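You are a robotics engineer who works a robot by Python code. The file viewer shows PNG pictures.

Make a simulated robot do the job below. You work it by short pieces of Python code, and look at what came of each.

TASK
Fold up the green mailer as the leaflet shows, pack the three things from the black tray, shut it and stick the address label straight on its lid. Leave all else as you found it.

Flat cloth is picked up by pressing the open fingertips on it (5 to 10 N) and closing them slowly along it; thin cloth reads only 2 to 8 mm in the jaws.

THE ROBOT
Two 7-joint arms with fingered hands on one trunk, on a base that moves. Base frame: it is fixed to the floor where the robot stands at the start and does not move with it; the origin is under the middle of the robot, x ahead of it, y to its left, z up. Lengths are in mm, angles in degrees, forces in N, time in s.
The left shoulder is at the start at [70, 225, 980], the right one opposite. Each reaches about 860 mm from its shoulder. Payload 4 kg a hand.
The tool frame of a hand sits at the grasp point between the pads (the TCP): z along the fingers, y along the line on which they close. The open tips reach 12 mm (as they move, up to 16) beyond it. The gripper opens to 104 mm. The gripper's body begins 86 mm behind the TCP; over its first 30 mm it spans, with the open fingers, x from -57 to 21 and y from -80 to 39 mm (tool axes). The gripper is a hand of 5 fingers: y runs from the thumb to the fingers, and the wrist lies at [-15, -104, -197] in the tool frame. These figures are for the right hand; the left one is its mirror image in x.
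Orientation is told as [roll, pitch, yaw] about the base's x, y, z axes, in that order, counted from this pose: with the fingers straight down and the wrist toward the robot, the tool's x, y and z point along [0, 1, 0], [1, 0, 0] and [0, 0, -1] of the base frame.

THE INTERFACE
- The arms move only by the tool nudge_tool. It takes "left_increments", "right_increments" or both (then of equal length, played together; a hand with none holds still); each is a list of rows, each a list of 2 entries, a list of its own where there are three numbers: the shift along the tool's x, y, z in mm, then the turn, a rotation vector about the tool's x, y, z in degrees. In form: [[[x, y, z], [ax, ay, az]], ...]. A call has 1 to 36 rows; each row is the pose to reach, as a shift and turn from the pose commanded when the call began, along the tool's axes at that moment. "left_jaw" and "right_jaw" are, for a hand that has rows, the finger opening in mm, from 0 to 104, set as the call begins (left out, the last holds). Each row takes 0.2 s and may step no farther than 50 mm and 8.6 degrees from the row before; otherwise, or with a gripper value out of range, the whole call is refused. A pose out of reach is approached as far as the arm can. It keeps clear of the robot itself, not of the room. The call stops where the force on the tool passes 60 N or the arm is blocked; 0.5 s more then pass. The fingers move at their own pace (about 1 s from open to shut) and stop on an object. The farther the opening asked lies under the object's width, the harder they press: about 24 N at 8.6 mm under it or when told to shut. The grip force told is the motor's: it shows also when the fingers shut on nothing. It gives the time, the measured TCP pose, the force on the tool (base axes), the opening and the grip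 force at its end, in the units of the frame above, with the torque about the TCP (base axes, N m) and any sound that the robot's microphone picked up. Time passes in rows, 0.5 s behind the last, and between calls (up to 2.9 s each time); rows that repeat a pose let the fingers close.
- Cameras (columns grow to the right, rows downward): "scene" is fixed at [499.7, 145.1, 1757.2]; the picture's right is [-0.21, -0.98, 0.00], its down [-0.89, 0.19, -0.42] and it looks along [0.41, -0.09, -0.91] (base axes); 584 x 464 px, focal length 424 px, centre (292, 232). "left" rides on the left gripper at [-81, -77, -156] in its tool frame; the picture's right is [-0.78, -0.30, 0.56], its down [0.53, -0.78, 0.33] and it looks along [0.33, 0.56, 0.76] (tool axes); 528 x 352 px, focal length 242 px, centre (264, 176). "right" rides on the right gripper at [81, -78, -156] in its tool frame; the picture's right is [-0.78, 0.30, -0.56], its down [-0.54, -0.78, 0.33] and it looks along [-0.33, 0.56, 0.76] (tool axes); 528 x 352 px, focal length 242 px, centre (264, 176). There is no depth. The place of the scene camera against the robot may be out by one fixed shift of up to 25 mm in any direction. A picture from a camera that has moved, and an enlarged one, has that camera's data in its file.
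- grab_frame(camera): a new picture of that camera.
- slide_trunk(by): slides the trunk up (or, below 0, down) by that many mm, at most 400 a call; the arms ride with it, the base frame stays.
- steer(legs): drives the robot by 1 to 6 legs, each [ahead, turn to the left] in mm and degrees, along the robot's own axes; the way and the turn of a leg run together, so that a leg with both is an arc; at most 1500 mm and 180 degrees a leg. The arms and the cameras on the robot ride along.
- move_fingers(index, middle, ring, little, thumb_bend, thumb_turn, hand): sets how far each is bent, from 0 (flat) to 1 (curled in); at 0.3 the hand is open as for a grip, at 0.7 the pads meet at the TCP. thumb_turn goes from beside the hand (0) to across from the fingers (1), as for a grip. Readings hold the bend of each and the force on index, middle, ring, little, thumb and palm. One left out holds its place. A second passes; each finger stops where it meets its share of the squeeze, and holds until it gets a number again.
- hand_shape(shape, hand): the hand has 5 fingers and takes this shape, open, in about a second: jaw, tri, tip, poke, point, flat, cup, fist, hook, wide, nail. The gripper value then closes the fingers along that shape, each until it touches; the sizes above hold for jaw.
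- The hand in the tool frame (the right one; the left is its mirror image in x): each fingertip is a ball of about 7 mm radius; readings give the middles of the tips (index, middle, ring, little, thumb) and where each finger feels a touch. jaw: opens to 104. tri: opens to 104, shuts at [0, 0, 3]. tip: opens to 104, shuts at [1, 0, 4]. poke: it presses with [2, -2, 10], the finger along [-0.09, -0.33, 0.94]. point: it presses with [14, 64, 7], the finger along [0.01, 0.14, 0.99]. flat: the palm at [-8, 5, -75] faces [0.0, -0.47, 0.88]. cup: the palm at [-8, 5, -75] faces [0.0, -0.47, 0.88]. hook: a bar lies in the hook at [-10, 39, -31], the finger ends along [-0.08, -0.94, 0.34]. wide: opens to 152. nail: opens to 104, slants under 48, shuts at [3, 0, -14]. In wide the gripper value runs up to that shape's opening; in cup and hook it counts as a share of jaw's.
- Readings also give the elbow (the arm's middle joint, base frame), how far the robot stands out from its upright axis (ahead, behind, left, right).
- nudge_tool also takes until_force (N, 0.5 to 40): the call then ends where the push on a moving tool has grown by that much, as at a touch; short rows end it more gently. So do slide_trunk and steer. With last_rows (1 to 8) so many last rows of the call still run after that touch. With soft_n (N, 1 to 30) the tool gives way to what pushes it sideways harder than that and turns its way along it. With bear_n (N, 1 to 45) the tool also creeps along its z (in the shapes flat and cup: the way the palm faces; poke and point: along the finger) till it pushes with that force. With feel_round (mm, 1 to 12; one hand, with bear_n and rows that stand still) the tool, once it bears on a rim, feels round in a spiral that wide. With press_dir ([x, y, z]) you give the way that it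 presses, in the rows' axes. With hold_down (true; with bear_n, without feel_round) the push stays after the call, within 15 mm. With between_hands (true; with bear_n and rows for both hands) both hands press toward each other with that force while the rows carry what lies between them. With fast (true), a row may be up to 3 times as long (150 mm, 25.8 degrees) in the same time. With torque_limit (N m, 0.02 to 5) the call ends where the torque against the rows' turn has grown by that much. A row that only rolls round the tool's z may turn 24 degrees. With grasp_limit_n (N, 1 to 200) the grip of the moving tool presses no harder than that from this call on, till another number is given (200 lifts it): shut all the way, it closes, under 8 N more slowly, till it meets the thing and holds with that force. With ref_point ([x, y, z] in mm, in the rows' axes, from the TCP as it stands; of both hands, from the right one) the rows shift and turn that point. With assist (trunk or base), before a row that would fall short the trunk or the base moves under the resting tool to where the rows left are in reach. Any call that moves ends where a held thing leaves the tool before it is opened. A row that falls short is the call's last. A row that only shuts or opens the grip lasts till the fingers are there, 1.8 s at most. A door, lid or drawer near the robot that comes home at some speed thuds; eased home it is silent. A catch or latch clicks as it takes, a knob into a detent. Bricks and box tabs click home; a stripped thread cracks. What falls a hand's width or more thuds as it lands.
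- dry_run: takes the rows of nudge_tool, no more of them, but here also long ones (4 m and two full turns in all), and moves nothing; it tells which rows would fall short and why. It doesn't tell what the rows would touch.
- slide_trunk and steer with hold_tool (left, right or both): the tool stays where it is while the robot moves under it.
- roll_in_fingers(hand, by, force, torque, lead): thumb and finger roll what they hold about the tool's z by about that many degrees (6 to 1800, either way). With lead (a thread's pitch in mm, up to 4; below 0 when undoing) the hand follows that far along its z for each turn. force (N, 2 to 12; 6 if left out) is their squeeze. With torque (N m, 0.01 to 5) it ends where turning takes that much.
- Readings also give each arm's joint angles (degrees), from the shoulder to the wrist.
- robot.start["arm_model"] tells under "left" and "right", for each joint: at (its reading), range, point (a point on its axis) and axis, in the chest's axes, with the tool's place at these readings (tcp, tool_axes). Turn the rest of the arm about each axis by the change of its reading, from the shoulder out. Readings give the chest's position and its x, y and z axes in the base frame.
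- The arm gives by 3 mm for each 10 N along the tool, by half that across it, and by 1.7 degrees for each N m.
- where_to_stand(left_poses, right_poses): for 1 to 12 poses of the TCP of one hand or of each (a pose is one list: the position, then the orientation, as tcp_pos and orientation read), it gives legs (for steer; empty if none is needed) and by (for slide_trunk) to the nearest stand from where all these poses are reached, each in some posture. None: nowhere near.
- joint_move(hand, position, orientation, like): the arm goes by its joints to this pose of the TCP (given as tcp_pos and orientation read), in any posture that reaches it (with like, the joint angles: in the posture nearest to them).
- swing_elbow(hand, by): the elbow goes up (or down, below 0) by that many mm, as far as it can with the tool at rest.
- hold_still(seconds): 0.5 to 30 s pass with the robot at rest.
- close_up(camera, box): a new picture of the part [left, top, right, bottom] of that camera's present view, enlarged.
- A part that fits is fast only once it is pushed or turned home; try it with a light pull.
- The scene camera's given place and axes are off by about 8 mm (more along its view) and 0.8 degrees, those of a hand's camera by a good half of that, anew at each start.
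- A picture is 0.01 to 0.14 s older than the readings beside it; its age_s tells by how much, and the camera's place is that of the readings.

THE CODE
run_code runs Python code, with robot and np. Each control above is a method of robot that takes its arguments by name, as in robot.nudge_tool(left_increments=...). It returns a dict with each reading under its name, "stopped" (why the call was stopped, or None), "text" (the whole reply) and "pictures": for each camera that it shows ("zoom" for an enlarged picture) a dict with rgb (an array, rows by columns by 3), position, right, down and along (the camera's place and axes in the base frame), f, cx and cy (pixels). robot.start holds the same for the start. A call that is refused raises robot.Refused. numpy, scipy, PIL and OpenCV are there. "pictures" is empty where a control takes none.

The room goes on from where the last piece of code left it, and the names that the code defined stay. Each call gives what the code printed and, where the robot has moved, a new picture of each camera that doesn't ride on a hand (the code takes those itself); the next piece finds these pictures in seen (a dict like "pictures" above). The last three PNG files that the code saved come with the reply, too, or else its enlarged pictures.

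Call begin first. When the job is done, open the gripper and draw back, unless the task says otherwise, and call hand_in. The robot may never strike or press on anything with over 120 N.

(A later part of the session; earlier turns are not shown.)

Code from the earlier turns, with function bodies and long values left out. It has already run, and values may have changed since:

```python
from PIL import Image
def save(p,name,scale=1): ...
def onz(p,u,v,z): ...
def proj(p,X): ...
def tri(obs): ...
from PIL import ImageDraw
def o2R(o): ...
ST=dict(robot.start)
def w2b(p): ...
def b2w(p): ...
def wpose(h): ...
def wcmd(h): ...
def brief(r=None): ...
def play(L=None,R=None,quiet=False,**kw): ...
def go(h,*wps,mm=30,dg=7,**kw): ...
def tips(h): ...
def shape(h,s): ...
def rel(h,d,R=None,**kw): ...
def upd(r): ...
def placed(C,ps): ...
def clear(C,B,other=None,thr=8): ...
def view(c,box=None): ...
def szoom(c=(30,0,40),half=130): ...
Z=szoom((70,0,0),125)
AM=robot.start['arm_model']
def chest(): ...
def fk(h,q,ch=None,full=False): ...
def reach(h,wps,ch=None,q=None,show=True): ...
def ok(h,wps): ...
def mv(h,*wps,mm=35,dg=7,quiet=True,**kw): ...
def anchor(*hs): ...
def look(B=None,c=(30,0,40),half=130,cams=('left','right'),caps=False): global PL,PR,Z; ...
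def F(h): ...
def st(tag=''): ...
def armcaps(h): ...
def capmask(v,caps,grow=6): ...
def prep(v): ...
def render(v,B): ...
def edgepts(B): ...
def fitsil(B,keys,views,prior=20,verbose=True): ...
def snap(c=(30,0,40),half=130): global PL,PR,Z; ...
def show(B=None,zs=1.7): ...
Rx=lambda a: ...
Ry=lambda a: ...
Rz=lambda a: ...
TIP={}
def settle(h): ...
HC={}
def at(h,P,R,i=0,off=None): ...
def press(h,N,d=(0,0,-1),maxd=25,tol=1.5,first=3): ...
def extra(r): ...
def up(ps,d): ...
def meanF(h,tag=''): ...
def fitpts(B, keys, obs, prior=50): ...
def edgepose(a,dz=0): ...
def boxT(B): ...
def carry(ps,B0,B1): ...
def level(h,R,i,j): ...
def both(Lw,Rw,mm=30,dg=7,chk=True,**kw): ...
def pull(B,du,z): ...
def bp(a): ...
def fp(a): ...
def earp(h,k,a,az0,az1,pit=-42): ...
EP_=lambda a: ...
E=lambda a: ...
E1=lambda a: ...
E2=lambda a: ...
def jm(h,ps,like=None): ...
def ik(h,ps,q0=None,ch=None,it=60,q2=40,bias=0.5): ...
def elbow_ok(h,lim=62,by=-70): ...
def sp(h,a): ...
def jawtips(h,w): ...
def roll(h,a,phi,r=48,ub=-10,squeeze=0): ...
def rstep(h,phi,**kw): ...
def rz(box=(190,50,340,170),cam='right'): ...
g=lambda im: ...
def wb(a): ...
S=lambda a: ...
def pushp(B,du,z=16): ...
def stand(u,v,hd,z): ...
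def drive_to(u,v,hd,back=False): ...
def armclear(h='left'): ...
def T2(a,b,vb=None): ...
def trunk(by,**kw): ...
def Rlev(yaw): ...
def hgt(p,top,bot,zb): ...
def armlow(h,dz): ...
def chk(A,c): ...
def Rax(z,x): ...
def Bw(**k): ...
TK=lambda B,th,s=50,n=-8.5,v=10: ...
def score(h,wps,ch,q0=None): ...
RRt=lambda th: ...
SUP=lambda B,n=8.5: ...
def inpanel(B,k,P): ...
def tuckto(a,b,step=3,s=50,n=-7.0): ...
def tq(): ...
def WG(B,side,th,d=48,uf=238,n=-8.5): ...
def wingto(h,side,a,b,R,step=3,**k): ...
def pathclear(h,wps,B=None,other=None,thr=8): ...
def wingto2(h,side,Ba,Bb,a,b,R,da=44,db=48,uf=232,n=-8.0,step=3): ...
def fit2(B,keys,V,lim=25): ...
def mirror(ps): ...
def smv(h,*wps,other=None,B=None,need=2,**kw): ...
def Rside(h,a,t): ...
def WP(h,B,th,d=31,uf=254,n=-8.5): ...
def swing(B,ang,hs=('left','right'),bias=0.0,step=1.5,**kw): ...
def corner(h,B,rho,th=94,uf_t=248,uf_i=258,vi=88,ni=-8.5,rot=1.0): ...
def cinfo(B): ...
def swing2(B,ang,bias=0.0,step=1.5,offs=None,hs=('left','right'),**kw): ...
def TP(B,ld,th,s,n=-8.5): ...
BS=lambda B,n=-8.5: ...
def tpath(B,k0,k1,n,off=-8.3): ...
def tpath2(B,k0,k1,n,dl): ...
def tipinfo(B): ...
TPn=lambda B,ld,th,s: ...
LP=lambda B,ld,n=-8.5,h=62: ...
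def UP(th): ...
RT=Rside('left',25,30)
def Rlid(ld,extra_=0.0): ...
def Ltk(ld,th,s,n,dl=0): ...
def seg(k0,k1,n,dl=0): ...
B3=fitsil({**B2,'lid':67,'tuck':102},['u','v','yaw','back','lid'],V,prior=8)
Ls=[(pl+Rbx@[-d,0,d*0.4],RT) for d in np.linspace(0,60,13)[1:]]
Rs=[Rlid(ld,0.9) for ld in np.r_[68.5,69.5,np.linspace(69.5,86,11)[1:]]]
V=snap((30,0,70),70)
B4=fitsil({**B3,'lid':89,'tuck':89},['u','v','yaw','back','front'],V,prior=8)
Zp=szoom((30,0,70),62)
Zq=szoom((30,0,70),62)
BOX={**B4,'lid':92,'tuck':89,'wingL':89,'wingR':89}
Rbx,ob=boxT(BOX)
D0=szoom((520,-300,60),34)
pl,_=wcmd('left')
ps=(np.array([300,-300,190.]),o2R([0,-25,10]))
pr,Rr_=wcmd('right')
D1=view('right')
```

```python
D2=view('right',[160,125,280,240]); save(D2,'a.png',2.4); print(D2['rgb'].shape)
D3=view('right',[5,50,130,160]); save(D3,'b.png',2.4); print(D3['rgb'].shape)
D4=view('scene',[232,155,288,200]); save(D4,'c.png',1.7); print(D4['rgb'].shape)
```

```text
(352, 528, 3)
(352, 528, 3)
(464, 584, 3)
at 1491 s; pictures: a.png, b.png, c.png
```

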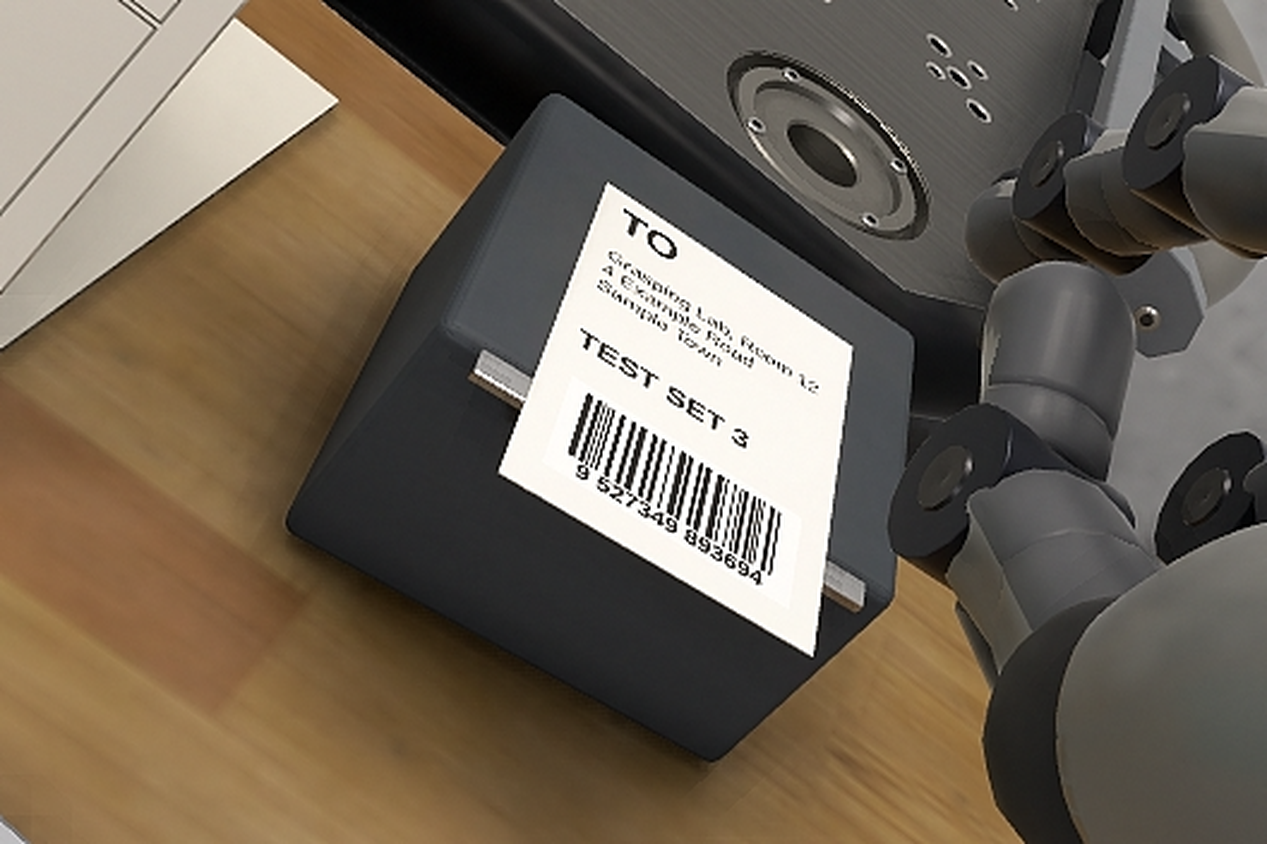

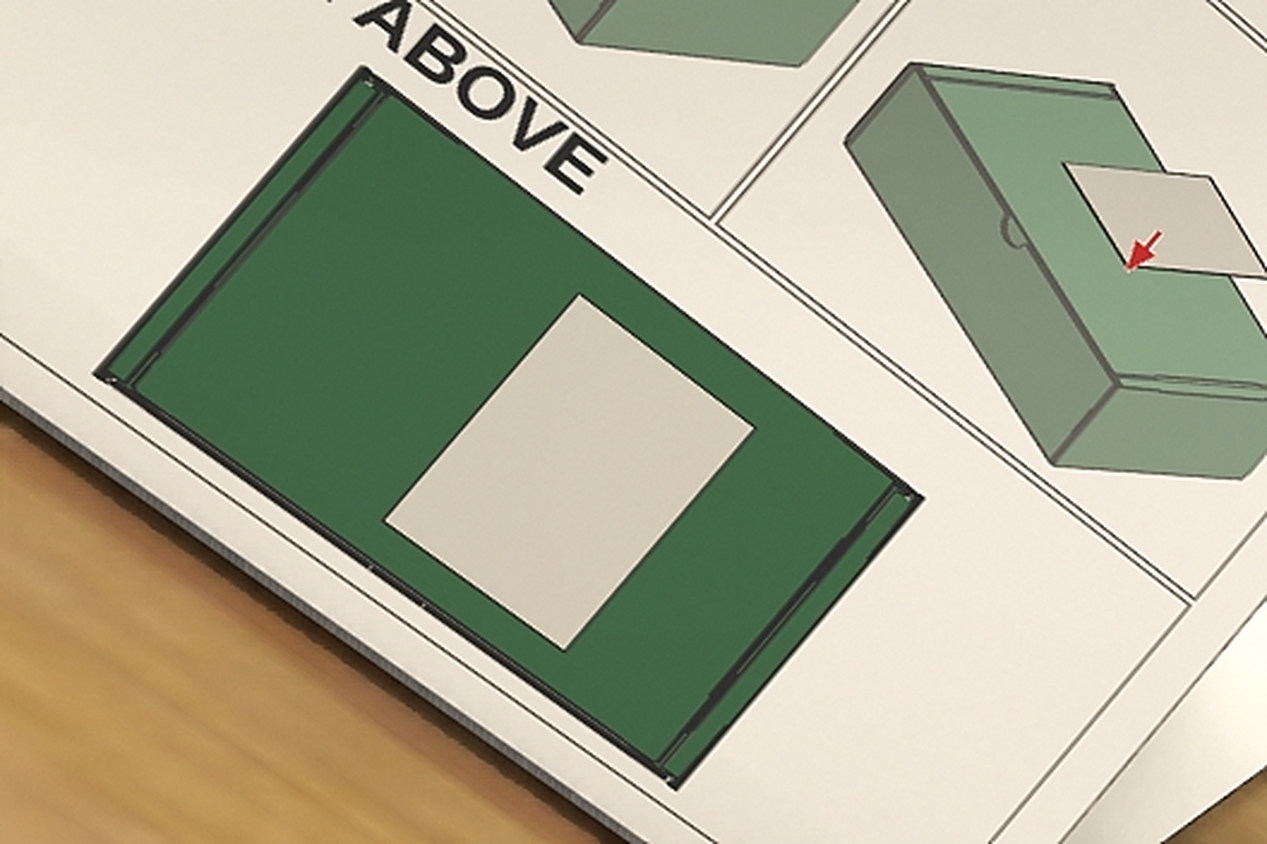

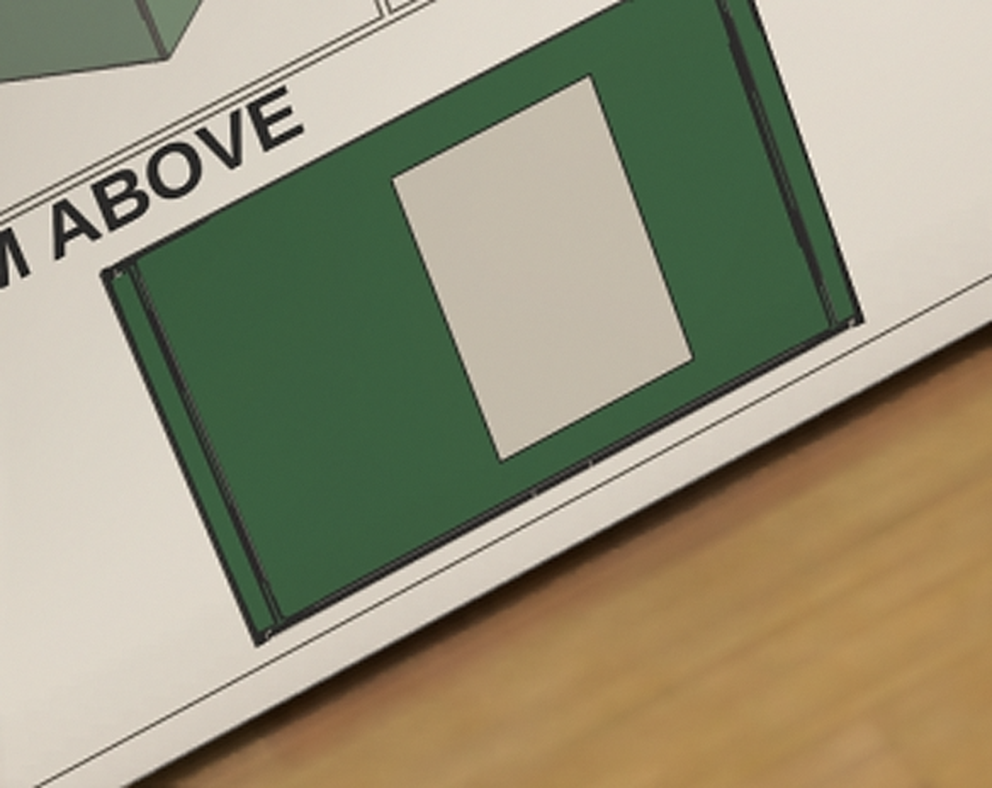

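```python
import cv2
prs={'farL':((235,430),(607,182)),'farR':((465,261),(853,347)),'nearR':((801,536),(812,657)),'nearL':((571,716),(499,471)),'barL':((456,679),(471,372)),'barR':((760,453),(860,604)),'blkL':((404,688),(443,325)),'blkR':((760,420),(894,595))}
LB={}
for k,(a,b) in prs.items():
    X,e=tri([(D0,a[0]/1.7,a[1]/1.7),(D2,b[0]/2.4,b[1]/2.4)]); LB[k]=b2w(X); print(k,LB[k].round(1),e)
print([b2w(onz(D2,x/2.4,y/2.4,750.5)).round(1) for x,y in[(287,530),(712,764)]])
A=np.array([LB[k] for k in('farL','farR','nearR','nearL')]);d=np.roll(A,-1,0)-A;print(np.linalg.norm(d,axis=1),np.degrees(np.arctan2(d[:,1],d[:,0])))
Hh=cv2.getPerspectiveTransform(np.float32([(362,65),(925,497),(677,791),(93,375)]),np.float32([(75.4,119.7),(75.4,-119.7),(-75.4,-119.7),(-75.4,119.7)]))
T=cv2.perspectiveTransform(np.float32([[(580,293),(756,428),(564,652),(384,520)]]),Hh)[0];print(T,T.mean(0))
print([b2w(onz(D1,x/2,y/2,755)).round(1) for x,y in[(147,378),(336,545)]])
```

```text
farL [ 536.  -231.3   78.3] [array([ 0.6, -1.7]), array([-1.1,  0.1])]
farR [ 549.9 -305.7   78.6] [array([ 0.1, -0.5]), array([-0.3, -0. ])]
nearR [ 438.  -325.9   78.9] [array([-0.2, -0.1]), array([ 0.1, -0. ])]
nearL [ 424.1 -251.9   78.7] [array([ 0.6, -2.2]), array([-1.8,  0.4])]
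barL [ 448.5 -236.3   75.2] [array([ 0. , -0.4]), array([-0.2,  0. ])]
barR [ 463.8 -332.3   78.3] [array([-0.2,  0. ]), array([0.2, 0. ])]
blkL [ 453.4 -225.4   75.6] [array([ 0.7, -2.9]), array([-2.3,  0.5])]
blkR [ 471.2 -337.7   80.1] [array([ 0.9, -1.5]), array([-1.2, -0.1])]
[array([ 459.9, -226.8,    0. ]), array([ 481. , -341.6,    0. ])]
[ 75.65 113.77  75.3  113.85] [ -79.39 -169.75  100.67   10.43]
[[ 57.04  17.4 ]
 [ 56.68 -58.24]
 [-57.08 -57.78]
 [-56.28  17.77]] [  0.09 -20.21]
[array([ 367.1, -130.9,    4.5]), array([ 343.7, -285.4,    4.5])]
at 1491 s; pictures: none, as the robot has not moved
```

```python
LY=10.55; LC=np.array([LB[k] for k in('farL','farR','nearR','nearL')]).mean(0); ld_=np.array([np.cos(np.radians(LY)),np.sin(np.radians(LY)),0]); print(LC)
def Rsup(yaw,beta): return Rz(yaw)@Ry(beta)@Rax([1,0,0],[0,-1,0])
def Rpro(yaw,beta): return Rz(yaw)@Ry(beta)@Rax([1,0,0],[0,1,0])
Pg=LC-ld_*(57-9)
be=25; Pl=ob+Rbx@[57-105*np.cos(np.radians(be)),-20,73+105*np.sin(np.radians(be))]
def best(h,wps,ch):
    res=[]
    for q0 in([30,35,-45,100,60,-60,0],[10,10,0,90,-90,-30,0],[10,10,0,90,120,-30,-60],[10,10,0,90,-150,30,0],[10,10,0,90,150,30,0],[10,10,0,90,0,-30,150],[10,10,0,90,0,-30,-150]):
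        q=np.array(q0,float);o=[];qs=[]
        for w in wps:
            q,e=ik(h,w,q,ch,q2=25);lo,hi=AM[h]['_r'].T;mg=np.minimum(q-lo,hi-q);o.append(mg.min() if e<1 else -e);qs.append(np.round(q).astype(int))
        res.append((min(o),qs))
    res.sort(key=lambda r:-r[0]); return round(res[0][0]),res[0][1]
for cu,cv,hd,cz in[(-300,-100,0,450),(-300,-100,0,560),(-300,-200,15,500),(-330,-28,0,500),(-400,-100,10,500)]:
    print('pick',cu,cv,hd,cz,best('right',[(Pg,Rsup(LY,0))],(np.array([cu,cv,cz],float),Rz(hd))))
for cu,cv,hd,cz in[(-520,-28,0,500),(-520,50,0,560),(-600,0,10,500),(-520,100,-10,600),(-450,50,0,620)]:
    print('lay',cu,cv,hd,cz,best('right',[(Pl,Rsup(-3,be))],(np.array([cu,cv,cz],float),Rz(hd))))
```

```text
[ 487.   -278.72   78.62]
pick -300 -100 0 450 (56, [array([  61,   33,  -90,   71,   16,  -31, -109])])
pick -300 -100 0 560 (44, [array([ 51,  21, -88,  46,  -3, -17, -96])])
pick -300 -200 15 500 (61, [array([ 46,  38, -78,  75,   0, -40, -97])])
pick -330 -28 0 500 (48, [array([  61,   29,  -97,   50,   18,  -12, -107])])
pick -400 -100 10 500 (33, [array([  62,   25, -101,   35,   28,   -9, -107])])
lay -520 -28 0 500 (31, [array([ 62,  12, -95,  97,  33, -84, -86])])
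lay -520 50 0 560 (38, [array([ 51,  24, -91,  99,  23, -77, -92])])
lay -600 0 10 500 (38, [array([ 63,  27, -91,  95,  36, -77, -91])])
lay -520 100 -10 600 (42, [array([  47,   19,  -90,   88,   21,  -67, -103])])
lay -450 50 0 620 (38, [array([ 37,  24, -90, 100,   9, -77, -90])])
at 1491 s; pictures: none, as the robot has not moved
```

```python
for cu,cv,hd,cz in[(-400,-20,12,540),(-400,30,18,560),(-380,-20,5,560),(-420,-20,20,540)]:
    ch=(np.array([cu,cv,cz],float),Rz(hd)); print(cu,cv,hd,cz,best('right',[(Pg,Rsup(LY,0)),(Pg+[-120,-20,60],Rsup(LY,10)),(Pl+[0,0,60],Rsup(-3,be)),(Pl,Rsup(-3,be))],ch))
brief(); print(chest()[0]); armlow('right',0); armlow('left',0)
```

```text
-400 -20 12 540 (-2, [array([ 55,  21, -95,   7,  -1,  12, -84]), array([  68,   59, -107,   81,   28,  -22, -107]), array([  74,   18, -116,  126,   37,  -94,  -48]), array([  58,   21, -110,  118,   24,  -94,  -57])])
-400 30 18 560 (-9, [array([ 50,  30, -99,   7,  20,  17, -97]), array([  60,   70, -104,   78,   20,  -13,  -99]), array([  66,   34, -117,  133,   26,  -96,  -49]), array([  50,   36, -109,  124,   14,  -92,  -58])])
-380 -20 5 560 (-19, [array([ 52,  12, -39,   8, -75,  12, -68]), array([  29,   42,  -41,   77, -145,   39,   22]), array([  75,    8, -120,  121, -142,   91,  133]), array([  69,    7, -126,  112, -149,   85,  134])])
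-420 -20 20 540 (14, [array([ 53,  33, -96,  16,  14,  10, -93]), array([  62,   69, -102,   81,   26,  -20, -104]), array([  74,   27, -116,  129,   37,  -94,  -45]), array([  60,   29, -111,  121,   25,  -93,  -53])])
L p=[-169.7  113.8  194.1] o=[-69.8  22.6  41. ] F=[-0.3  0.6  0.3] ff=[0.0, 0.0, 0.1, 0.0, 0.0, 0.0] w=0.1 q=[ 30  53 -81 137 163  52 -16]
R p=[ 299.4 -301.8  189.6] o=[ -0.3 -24.9  10. ] F=[ 0.  -0.2 -0.5] ff=[0.0, 0.0, 0.0, 0.0, 0.0, 0.0] w=95.9 q=[  98   56 -141   68  -24  -12  144]
[-522.48  -27.62  494.7 ]
right elbow [-115. -412.  508.] []
left elbow [-498.  480.  308.] []
at 1491 s; pictures: none, as the robot has not moved
```

```python
trunk(60)
pr,Rr_=wcmd('right'); smv('right',(np.array([130,-330,340.]),Rr_),mm=30)
ps=(np.array([130,-300,300.]),Rsup(15,0)); m,qs=best('right',[ps],chest()); print(m,qs)
r=jm('right',ps,like=qs[0]); brief(r)
shape('right','tri'); r=play(R=[wcmd('right')]*5,right_jaw=24,quiet=True); settle('right'); print(TIP['right'])
pl,Rl_=wcmd('left'); print(best('left',[(np.array([-150,200,230.]),o2R([0,-10,-25]))],chest()))
```

```text
right path []
28 [array([  31,   89,  -61,  116,   15,  -30, -102])]
code178:5: UserWarning: Gimbal lock detected. Setting third angle to zero since it is not possible to uniquely determine all angles.
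  r=jm('right',ps,like=qs[0]); brief(r)
L p=[-170.1  113.4  253.7] o=[-69.8  22.6  41.2] F=[-0.4 -0.1 -0.2] ff=[0.0, 0.0, 0.0, 0.0, 0.0, 0.1] w=0.1 q=[ 30  53 -81 137 163  52 -16]
R p=[ 130.  -299.5  300.6] o=[  14.3   89.9 -150.8] F=[ 0.3  0.4 -0.3] ff=[0.0, 0.1, 0.0, 0.0, 0.1, 0.0] w=95.9 q=[  93   89 -122  116   15  -30 -102]
[[  8.5  18.9   4.2]
 [ -8.9  17.9   3.1]
 [-25.2  -7.4 -55.5]
 [-36.   -7.5 -61.3]
 [  0.3 -20.2   2.8]]
(13, [array([  4,  27, -20, 131,  35, -74,  -5])])
at 1503 s; pictures: scene
```

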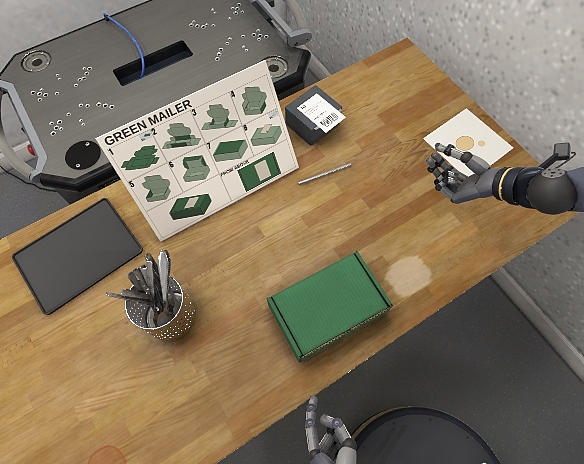

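```python
import warnings; warnings.filterwarnings('ignore')
psL=(np.array([-120,300,300.]),o2R([0,-10,-10]))
print(best('left',[psL],chest()))
r=jm('left',psL); brief(r)
r=mv('right',(np.array([120,-80,280.]),Rsup(26,0)),mm=25); brief(); elbow_ok('right')
r=drive_to(-335,-100,3); armlow('right',0); armlow('left',0)
```

```text
(15, [array([ 14,  29,  -8, 129,  39, -85,   3])])
like [ 17.  42. -17. 129.  43. -76.  14.] 0.0
L p=[-119.8  298.8  299.3] o=[  0.1 -10.  -10. ] F=[1.1 0.9 0.5] ff=[0.1, 0.0, 0.0, 0.1, 0.0, 0.0] w=0.1 q=[ 18  42 -18 129  43 -76  15]
R p=[ 130.4 -299.6  300.6] o=[  12.9   89.9 -152.3] F=[ 0.3 -0.4 -0.2] ff=[0.0, 0.0, 0.0, 0.0, 0.0, 0.0] w=26.1 q=[  93   89 -122  116   15  -30 -101]
L p=[-119.4  301.   300.2] o=[  0.1 -10.  -10. ] F=[-0.6  0.1  0.1] ff=[0.1, 0.0, 0.0, 0.1, 0.1, 0.1] w=0.1 q=[ 18  42 -17 129  43 -76  14]
R p=[121.3 -80.7 280.2] o=[118.1  89.7 -35.8] F=[-0.3  0.4  0.1] ff=[0.0, 0.0, 0.1, 0.0, 0.1, 0.0] w=26.1 q=[  87   58 -119  117    9  -47  -85]
[[  0. -39.]
 [199.   0.]
 [  0.  24.]]
L p=[130.7 136.4 300.6] o=[  0.1 -10.  -22.9] F=[-0.1  0.9  0. ] ff=[0.0, 0.0, 0.0, 0.0, 0.0, 0.0] w=0.1 q=[ 18  42 -17 129  43 -76  14]
R p=[ 278.4 -286.1  279. ] o=[126.7  89.7 -40.3] F=[-0.1 -0.1  0.4] ff=[0.0, 0.1, 0.0, 0.0, 0.0, 0.0] w=26.1 q=[  87   58 -119  117    9  -47  -85]
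[-334.01  -91.3   553.7 ] 5.06709001851611 [610.0, 270.0, 521.0, 572.0]
right elbow [ -37. -560.  532.] []
left elbow [-209.  362.  323.] []
at 1515 s; pictures: scene
```

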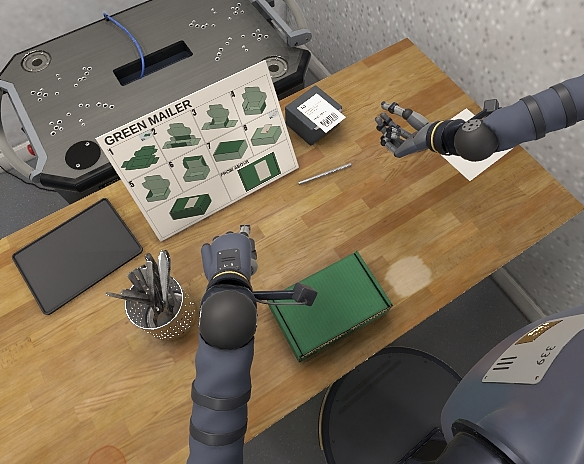

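```python
trunk(-70)
Rg=Rsup(LY,0); settle('right')
wp=[(Pg-ld_*90+[0,0,60],Rg),(Pg-ld_*55,Rg)]
print(clear(placed(HC['right'],(Pg,Rg)),BOX,thr=40)); reach('right',wp+[(Pg,Rg)])
smv('right',*wp,mm=18); brief(); armlow('right',0)
LA=np.array([LB[k] for k in('farL','farR','nearR','nearL')])
D5=view('right'); D6=szoom((440,-290,70),40)
def ovl(v,A,s):
    I=Image.fromarray(v['rgb']).resize((int(v['rgb'].shape[1]*s),int(v['rgb'].shape[0]*s)),Image.LANCZOS);d=ImageDraw.Draw(I)
    for A_ in (A if isinstance(A,list) else [A]):
        q=proj(v,w2b(A_))*s;d.line([tuple(a) for a in np.r_[q,q[:1]]],fill=(255,0,255))
    return np.array(I)
save(ovl(D5,LA,2.2),'a.png'); save(ovl(D6,LA,1.6),'b.png')
```

```text
[('table', 'mid1', 24.0)]
r [ 61  51 -94  94   9 -38 -97] err 0.0 margin 50(j4) elbow [ -29. -538.  376.]
r [  53   42  -87   76    5  -30 -100] err 0.0 margin 60(j3) elbow [ -19. -497.  330.]
r [  59   33  -90   60   14  -23 -105] err 0.0 margin 56(j2) elbow [  13. -454.  334.]
right path []
L p=[131.3 137.1 230.1] o=[  0.1 -10.  -22.9] F=[0.4 1.2 0.1] ff=[0.1, 0.0, 0.0, 0.1, 0.0, 0.0] w=0.1 q=[ 18  42 -18 129  43 -76  14]
R p=[ 383.8 -297.5   76.8] o=[-94.9  89.7  95.7] F=[ 0.1  0.1 -0.5] ff=[0.1, 0.0, 0.0, 0.1, 0.0, 0.0] w=26.1 q=[  68   40 -113   77   -2  -30  -74]
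right elbow [  13. -486.  380.] [('table', 'mid1', 22.2)]
at 1520 s; pictures: scene, a.png, b.png
```

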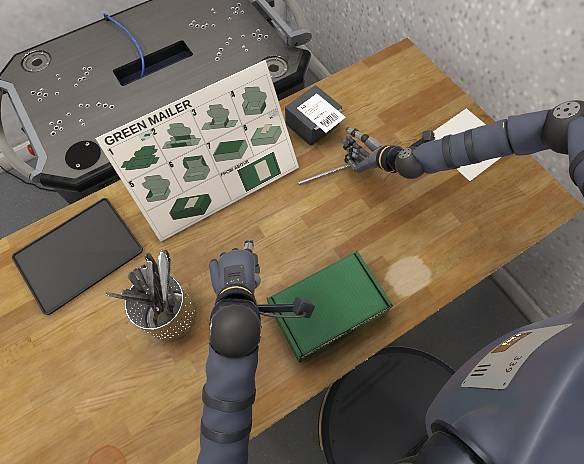

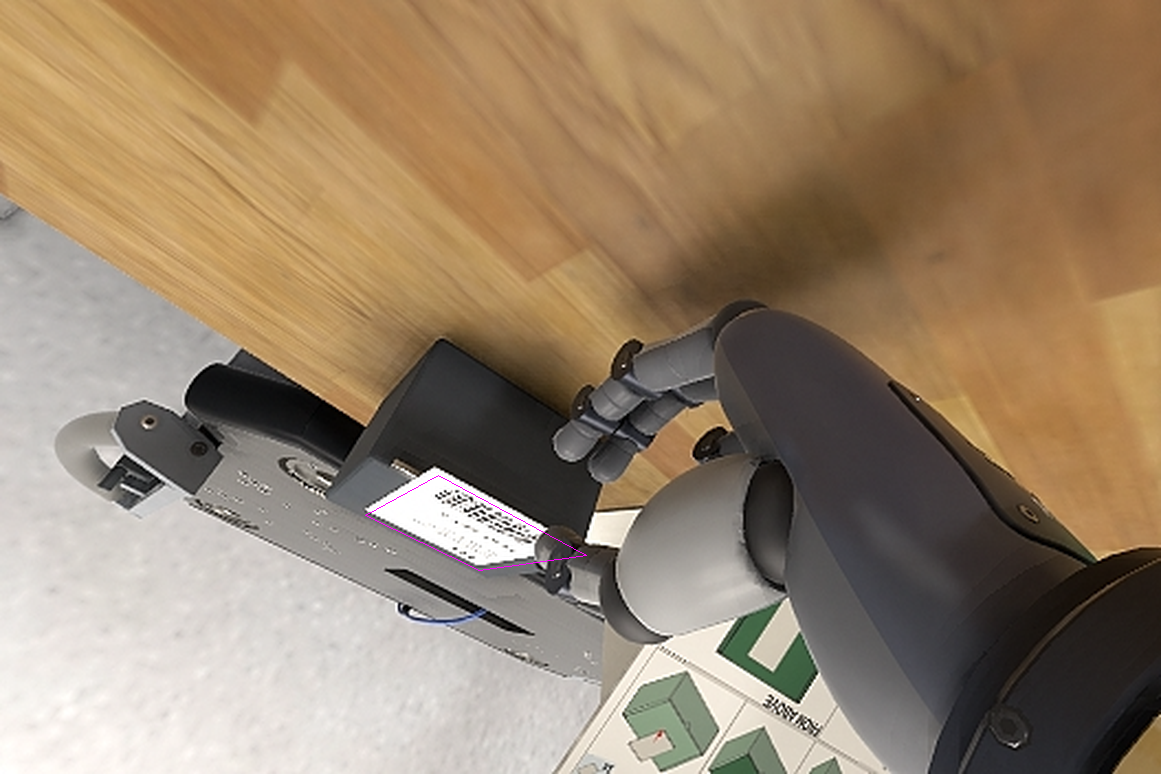

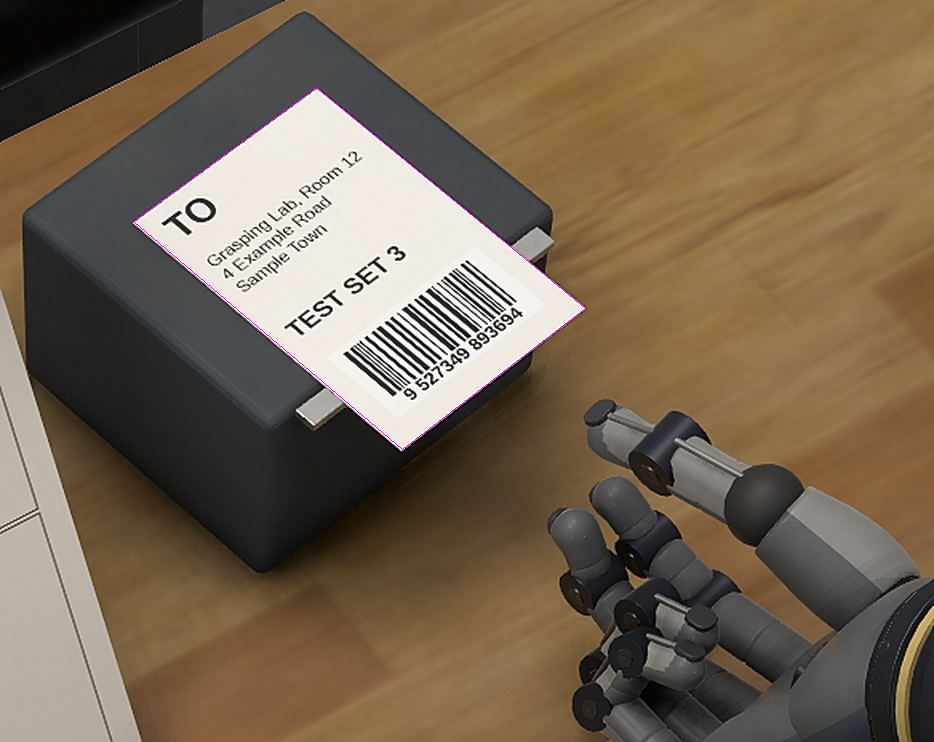

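```python
D7=view('right',[150,190,290,283]); save(D7,'a.png',2.2)
for k,b in(('nearR',(438,466)),('farR',(366,509)),('farL',(480,566))):
    a,c=prs[k]; X,e=tri([(D0,a[0]/1.7,a[1]/1.7),(D5,b[0]/2.2,b[1]/2.2)]); print(k,b2w(X).round(1),e)
    X,e=tri([(D2,c[0]/2.4,c[1]/2.4),(D5,b[0]/2.2,b[1]/2.2)]); print('   hand-hand',b2w(X).round(1),e)
print(tips('right').round(1),wcmd('right')[0]); print(proj(D7,w2b(tips('right')[[0,1,4]]))*2.2)
```

```text
nearR [ 439.8 -327.6   75.5] [array([-0.3,  0.8]), array([-0.5,  0.1])]
   hand-hand [ 441.8 -326.9   75. ] [array([-1.3,  0.7]), array([-0.7,  0.4])]
farR [ 551.9 -306.9   75.2] [array([-0.5,  1. ]), array([-0.4,  0.1])]
   hand-hand [ 554.7 -306.1   75. ] [array([-1.5,  0.6]), array([-0.8,  0.4])]
farL [ 537.3 -231.8   75.6] [array([-0.2,  0.3]), array([-0.1,  0. ])]
   hand-hand [ 539.1 -231.2   75.9] [array([-1.7,  0.8]), array([-0.7,  0.4])]
[[ 389.5 -304.9   57.9]
 [ 385.2 -288.    58.9]
 [ 324.6 -282.9   84.3]
 [ 316.9 -273.4   84.5]
 [ 386.6 -297.3   97. ]] [ 385.74 -297.57   78.62]
[[ 921.11   83.82]
 [1058.22  175.43]
 [ 868.91  492.83]]
at 1520 s; pictures: a.png
```

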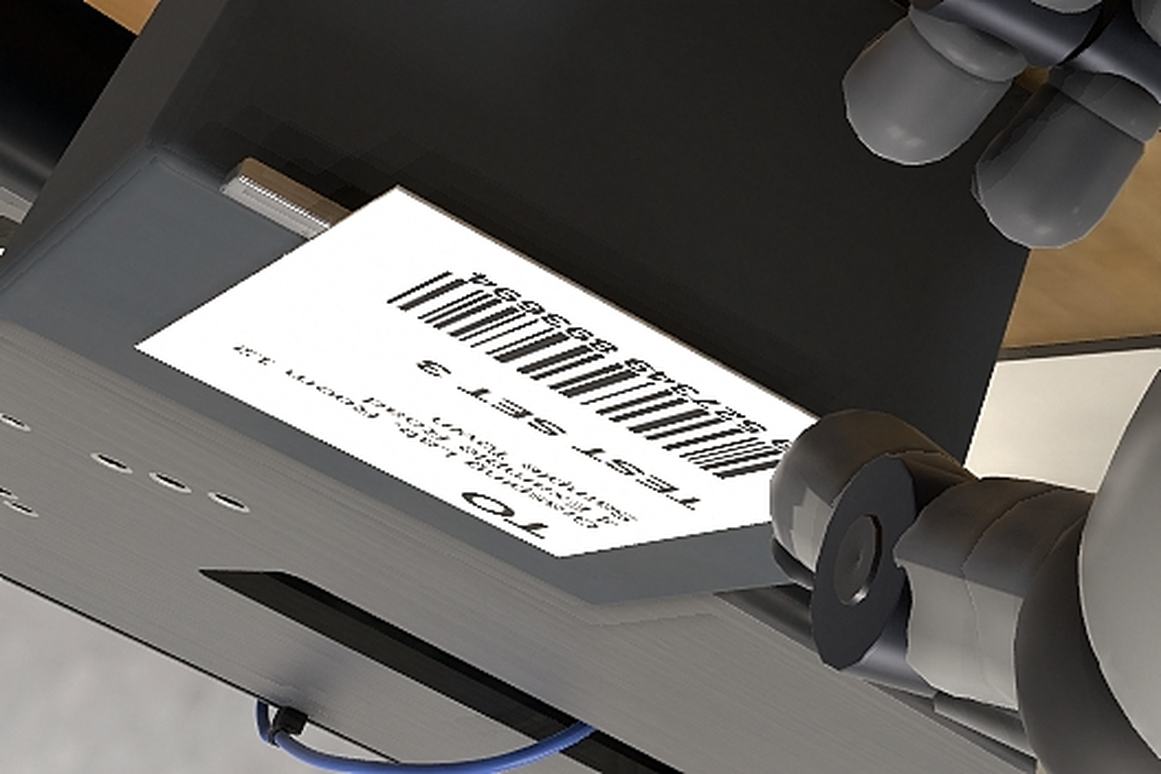

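```python
LA=LA+[2.0,-1.2,-3.2]; LC=LA.mean(0); Pg=LC-ld_*(57-9); print(Pg)
def servo(h,P,R,n=2,**kw):
    for k in range(n):
        pm,_=wpose(h); pc,_=wcmd(h); e=P-pm
        if np.linalg.norm(e)<0.6: break
        r=go(h,(pc+e,R),mm=2,quiet=True,**kw)
    return wpose(h)[0]-P
r=mv('right',(Pg-ld_*30+[0,0,1],Rg),mm=8)
r=go('right',(Pg+[0,0,1],Rg),mm=3,until_force=2.5,quiet=True); print(r['stopped']); st()
print(servo('right',Pg+[0,0,-0.3],Rg)); print(tips('right').round(1)); st()
save(ovl(view('right',[150,150,330,270]),LA,2.2),'a.png'); save(ovl(szoom((460,-290,70),34),LA,1.6),'b.png')
```

```text
[ 441.81 -288.7    75.42]
None
 | L F [-0.5 -0.1  0.2] [0.0, 0.1, 0.1, 0.1, 0.0, 0.0] | R F [ 0.2 -0.2 -0.1] [0.0, 0.0, 0.0, 0.0, 0.0, 0.0]
[-0.47 -0.02  0.38]
[[ 447.  -296.3   56.6]
 [ 442.7 -279.4   57.6]
 [ 382.2 -274.2   83. ]
 [ 374.5 -264.6   83.1]
 [ 444.2 -288.5   95.7]]
 | L F [ 0.6 -0.6  0.9] [0.0, 0.0, 0.1, 0.0, 0.0, 0.0] | R F [1.1 0.  0.3] [0.1, 0.0, 0.0, 0.0, 0.0, 0.0]
at 1525 s; pictures: scene, a.png, b.png
```

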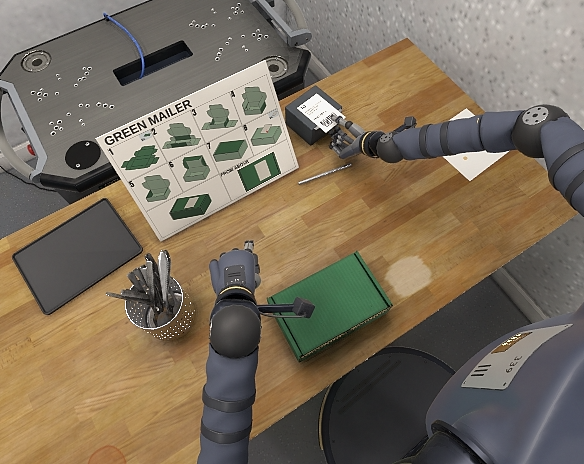

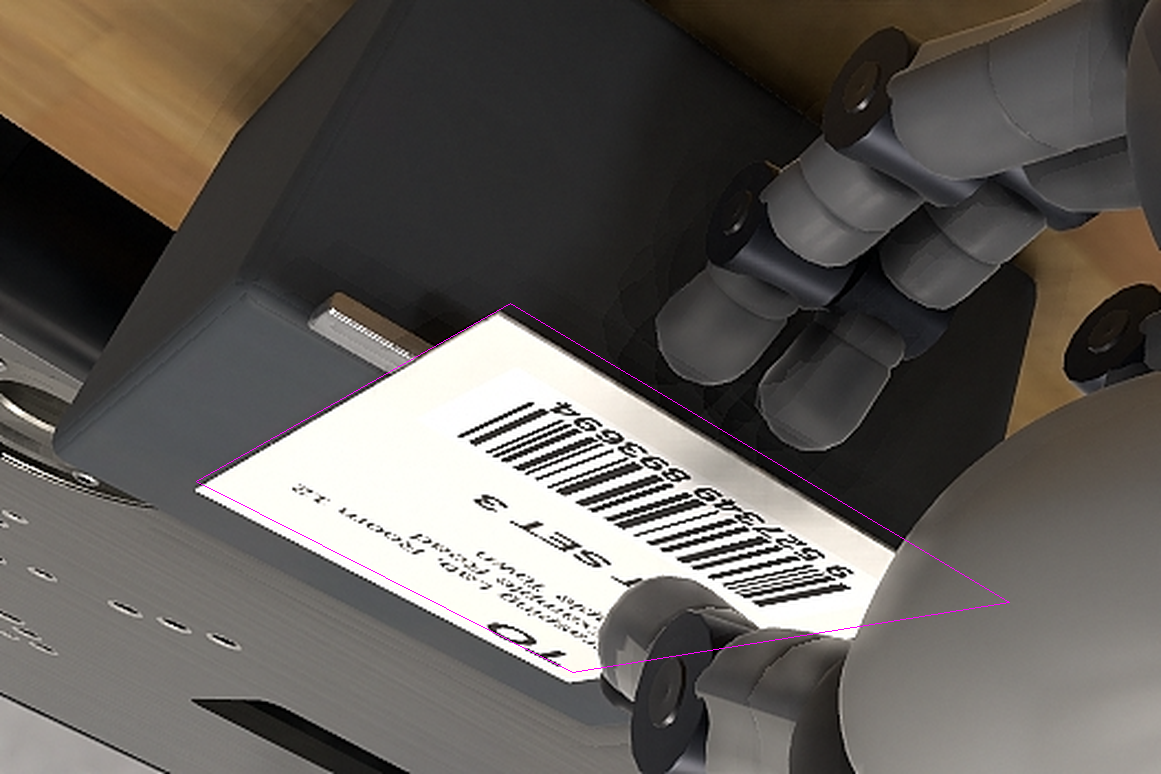

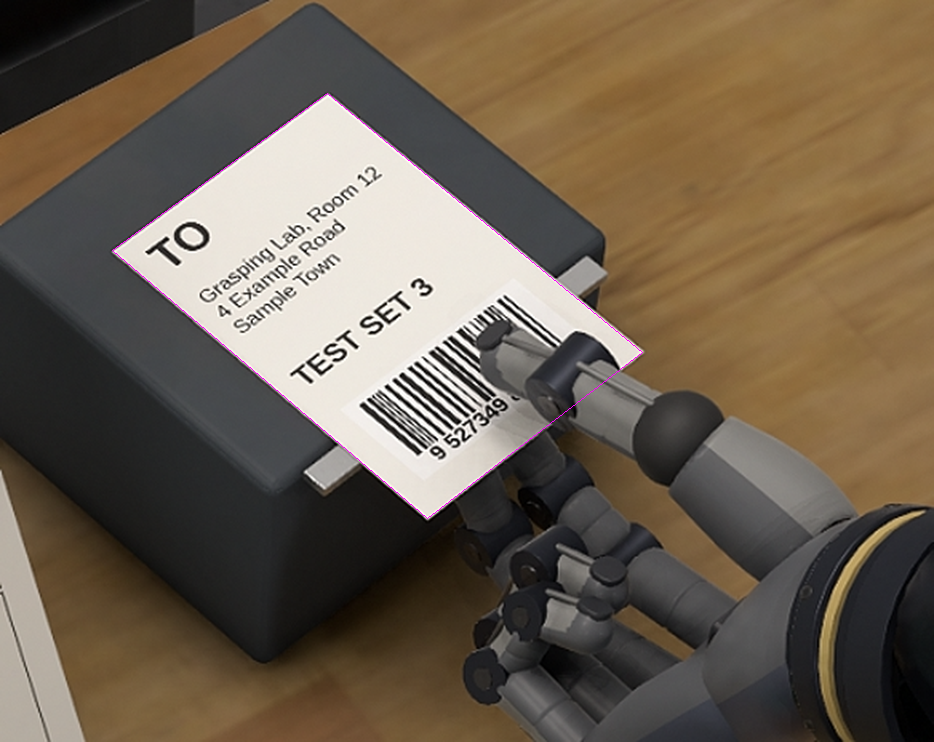

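```python
r=play(R=[wcmd('right')]*10,right_jaw=0,grasp_limit_n=7,quiet=True); meanF('right','pinch'); print(ST['right_gripper_width'],ST['right_fingertips'],ST.get('right_touch')); print(tips('right').round(1))
save(ovl(view('right',[150,150,330,270]),LA,2.2),'a.png'); save(ovl(szoom((460,-290,70),34),LA,1.6),'b.png')
```

```text
pinch | L F [-0.3  0.1 -0.1] [0.0, 0.1, 0.0, 0.1, 0.0, 0.0] | R F [-0.4  0.1 -0.1] [3.3, 2.8, 0.0, 0.0, 6.1, 0.0]
0.2 [[9.4, 2.9, 4.0], [-9.6, 2.4, 4.0], [-24.7, -5.4, -65.4], [-37.4, -5.8, -70.1], [-0.3, -8.1, 2.8]] [[9.0, -1.9, 3.2], [-9.7, -1.2, 2.2], None, None, [0.0, -1.7, 3.6]]
[[ 447.1 -297.2   72.3]
 [ 443.6 -278.5   72.8]
 [ 372.7 -276.4   80.7]
 [ 365.7 -264.8   81.2]
 [ 444.2 -287.9   83.3]]
at 1529 s; pictures: scene, a.png, b.png
```

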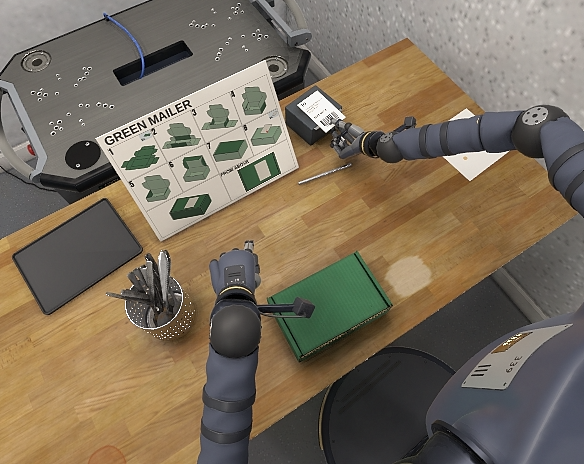

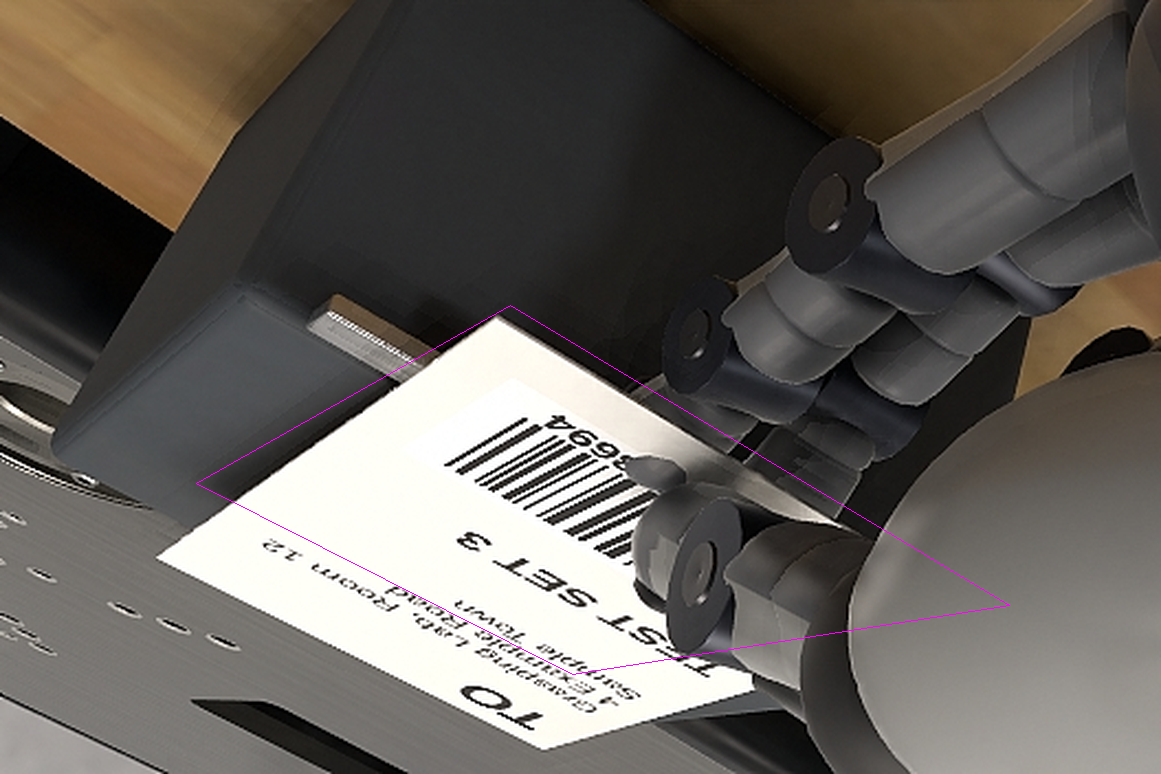

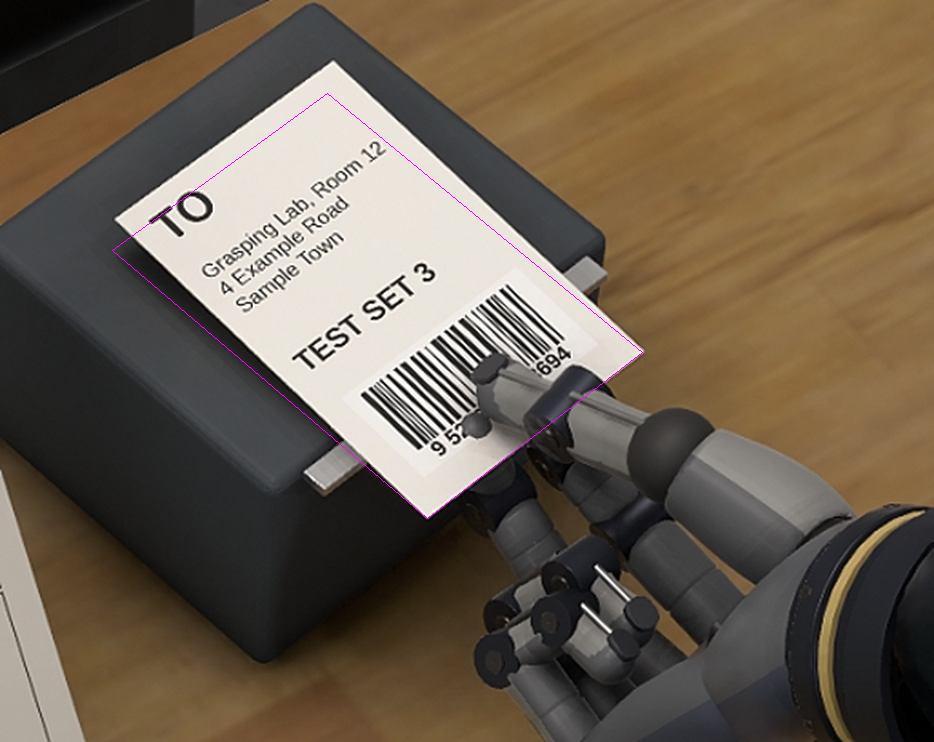

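```python
pr,_=wcmd('right')
r=go('right',(pr+[0,0,6]-ld_*6,Rg),mm=1.5,until_force=3,quiet=True); print(r['stopped']); st()
if not r['stopped']:
    r=mv('right',(pr+[0,0,30]-ld_*30,Rg),(pr+[0,0,70]-ld_*130,Rg),mm=7); st(); print(ST.get('right_touch'))
H1=view('right',[120,150,360,310]); H2=szoom(tuple(wpose('right')[0]+ld_*45),34)
save(H1,'a.png',2.2); save(H2,'b.png',1.7)
```

```text
None
 | L F [-0.3  0.3 -0.3] [0.1, 0.1, 0.0, 0.0, 0.0, 0.1] | R F [0.3 0.2 0.1] [3.2, 2.8, 0.0, 0.0, 6.1, 0.0]
 | L F [-0.1 -0.8  0.2] [0.1, 0.0, 0.1, 0.0, 0.0, 0.0] | R F [ 0.8 -0.2 -0.5] [3.2, 3.2, 0.1, 0.0, 6.3, 0.0]
[[8.5, -2.1, 2.6], [-8.0, -2.3, 3.1], None, None, [0.1, -1.6, 2.8]]
at 1535 s; pictures: scene, a.png, b.png
```

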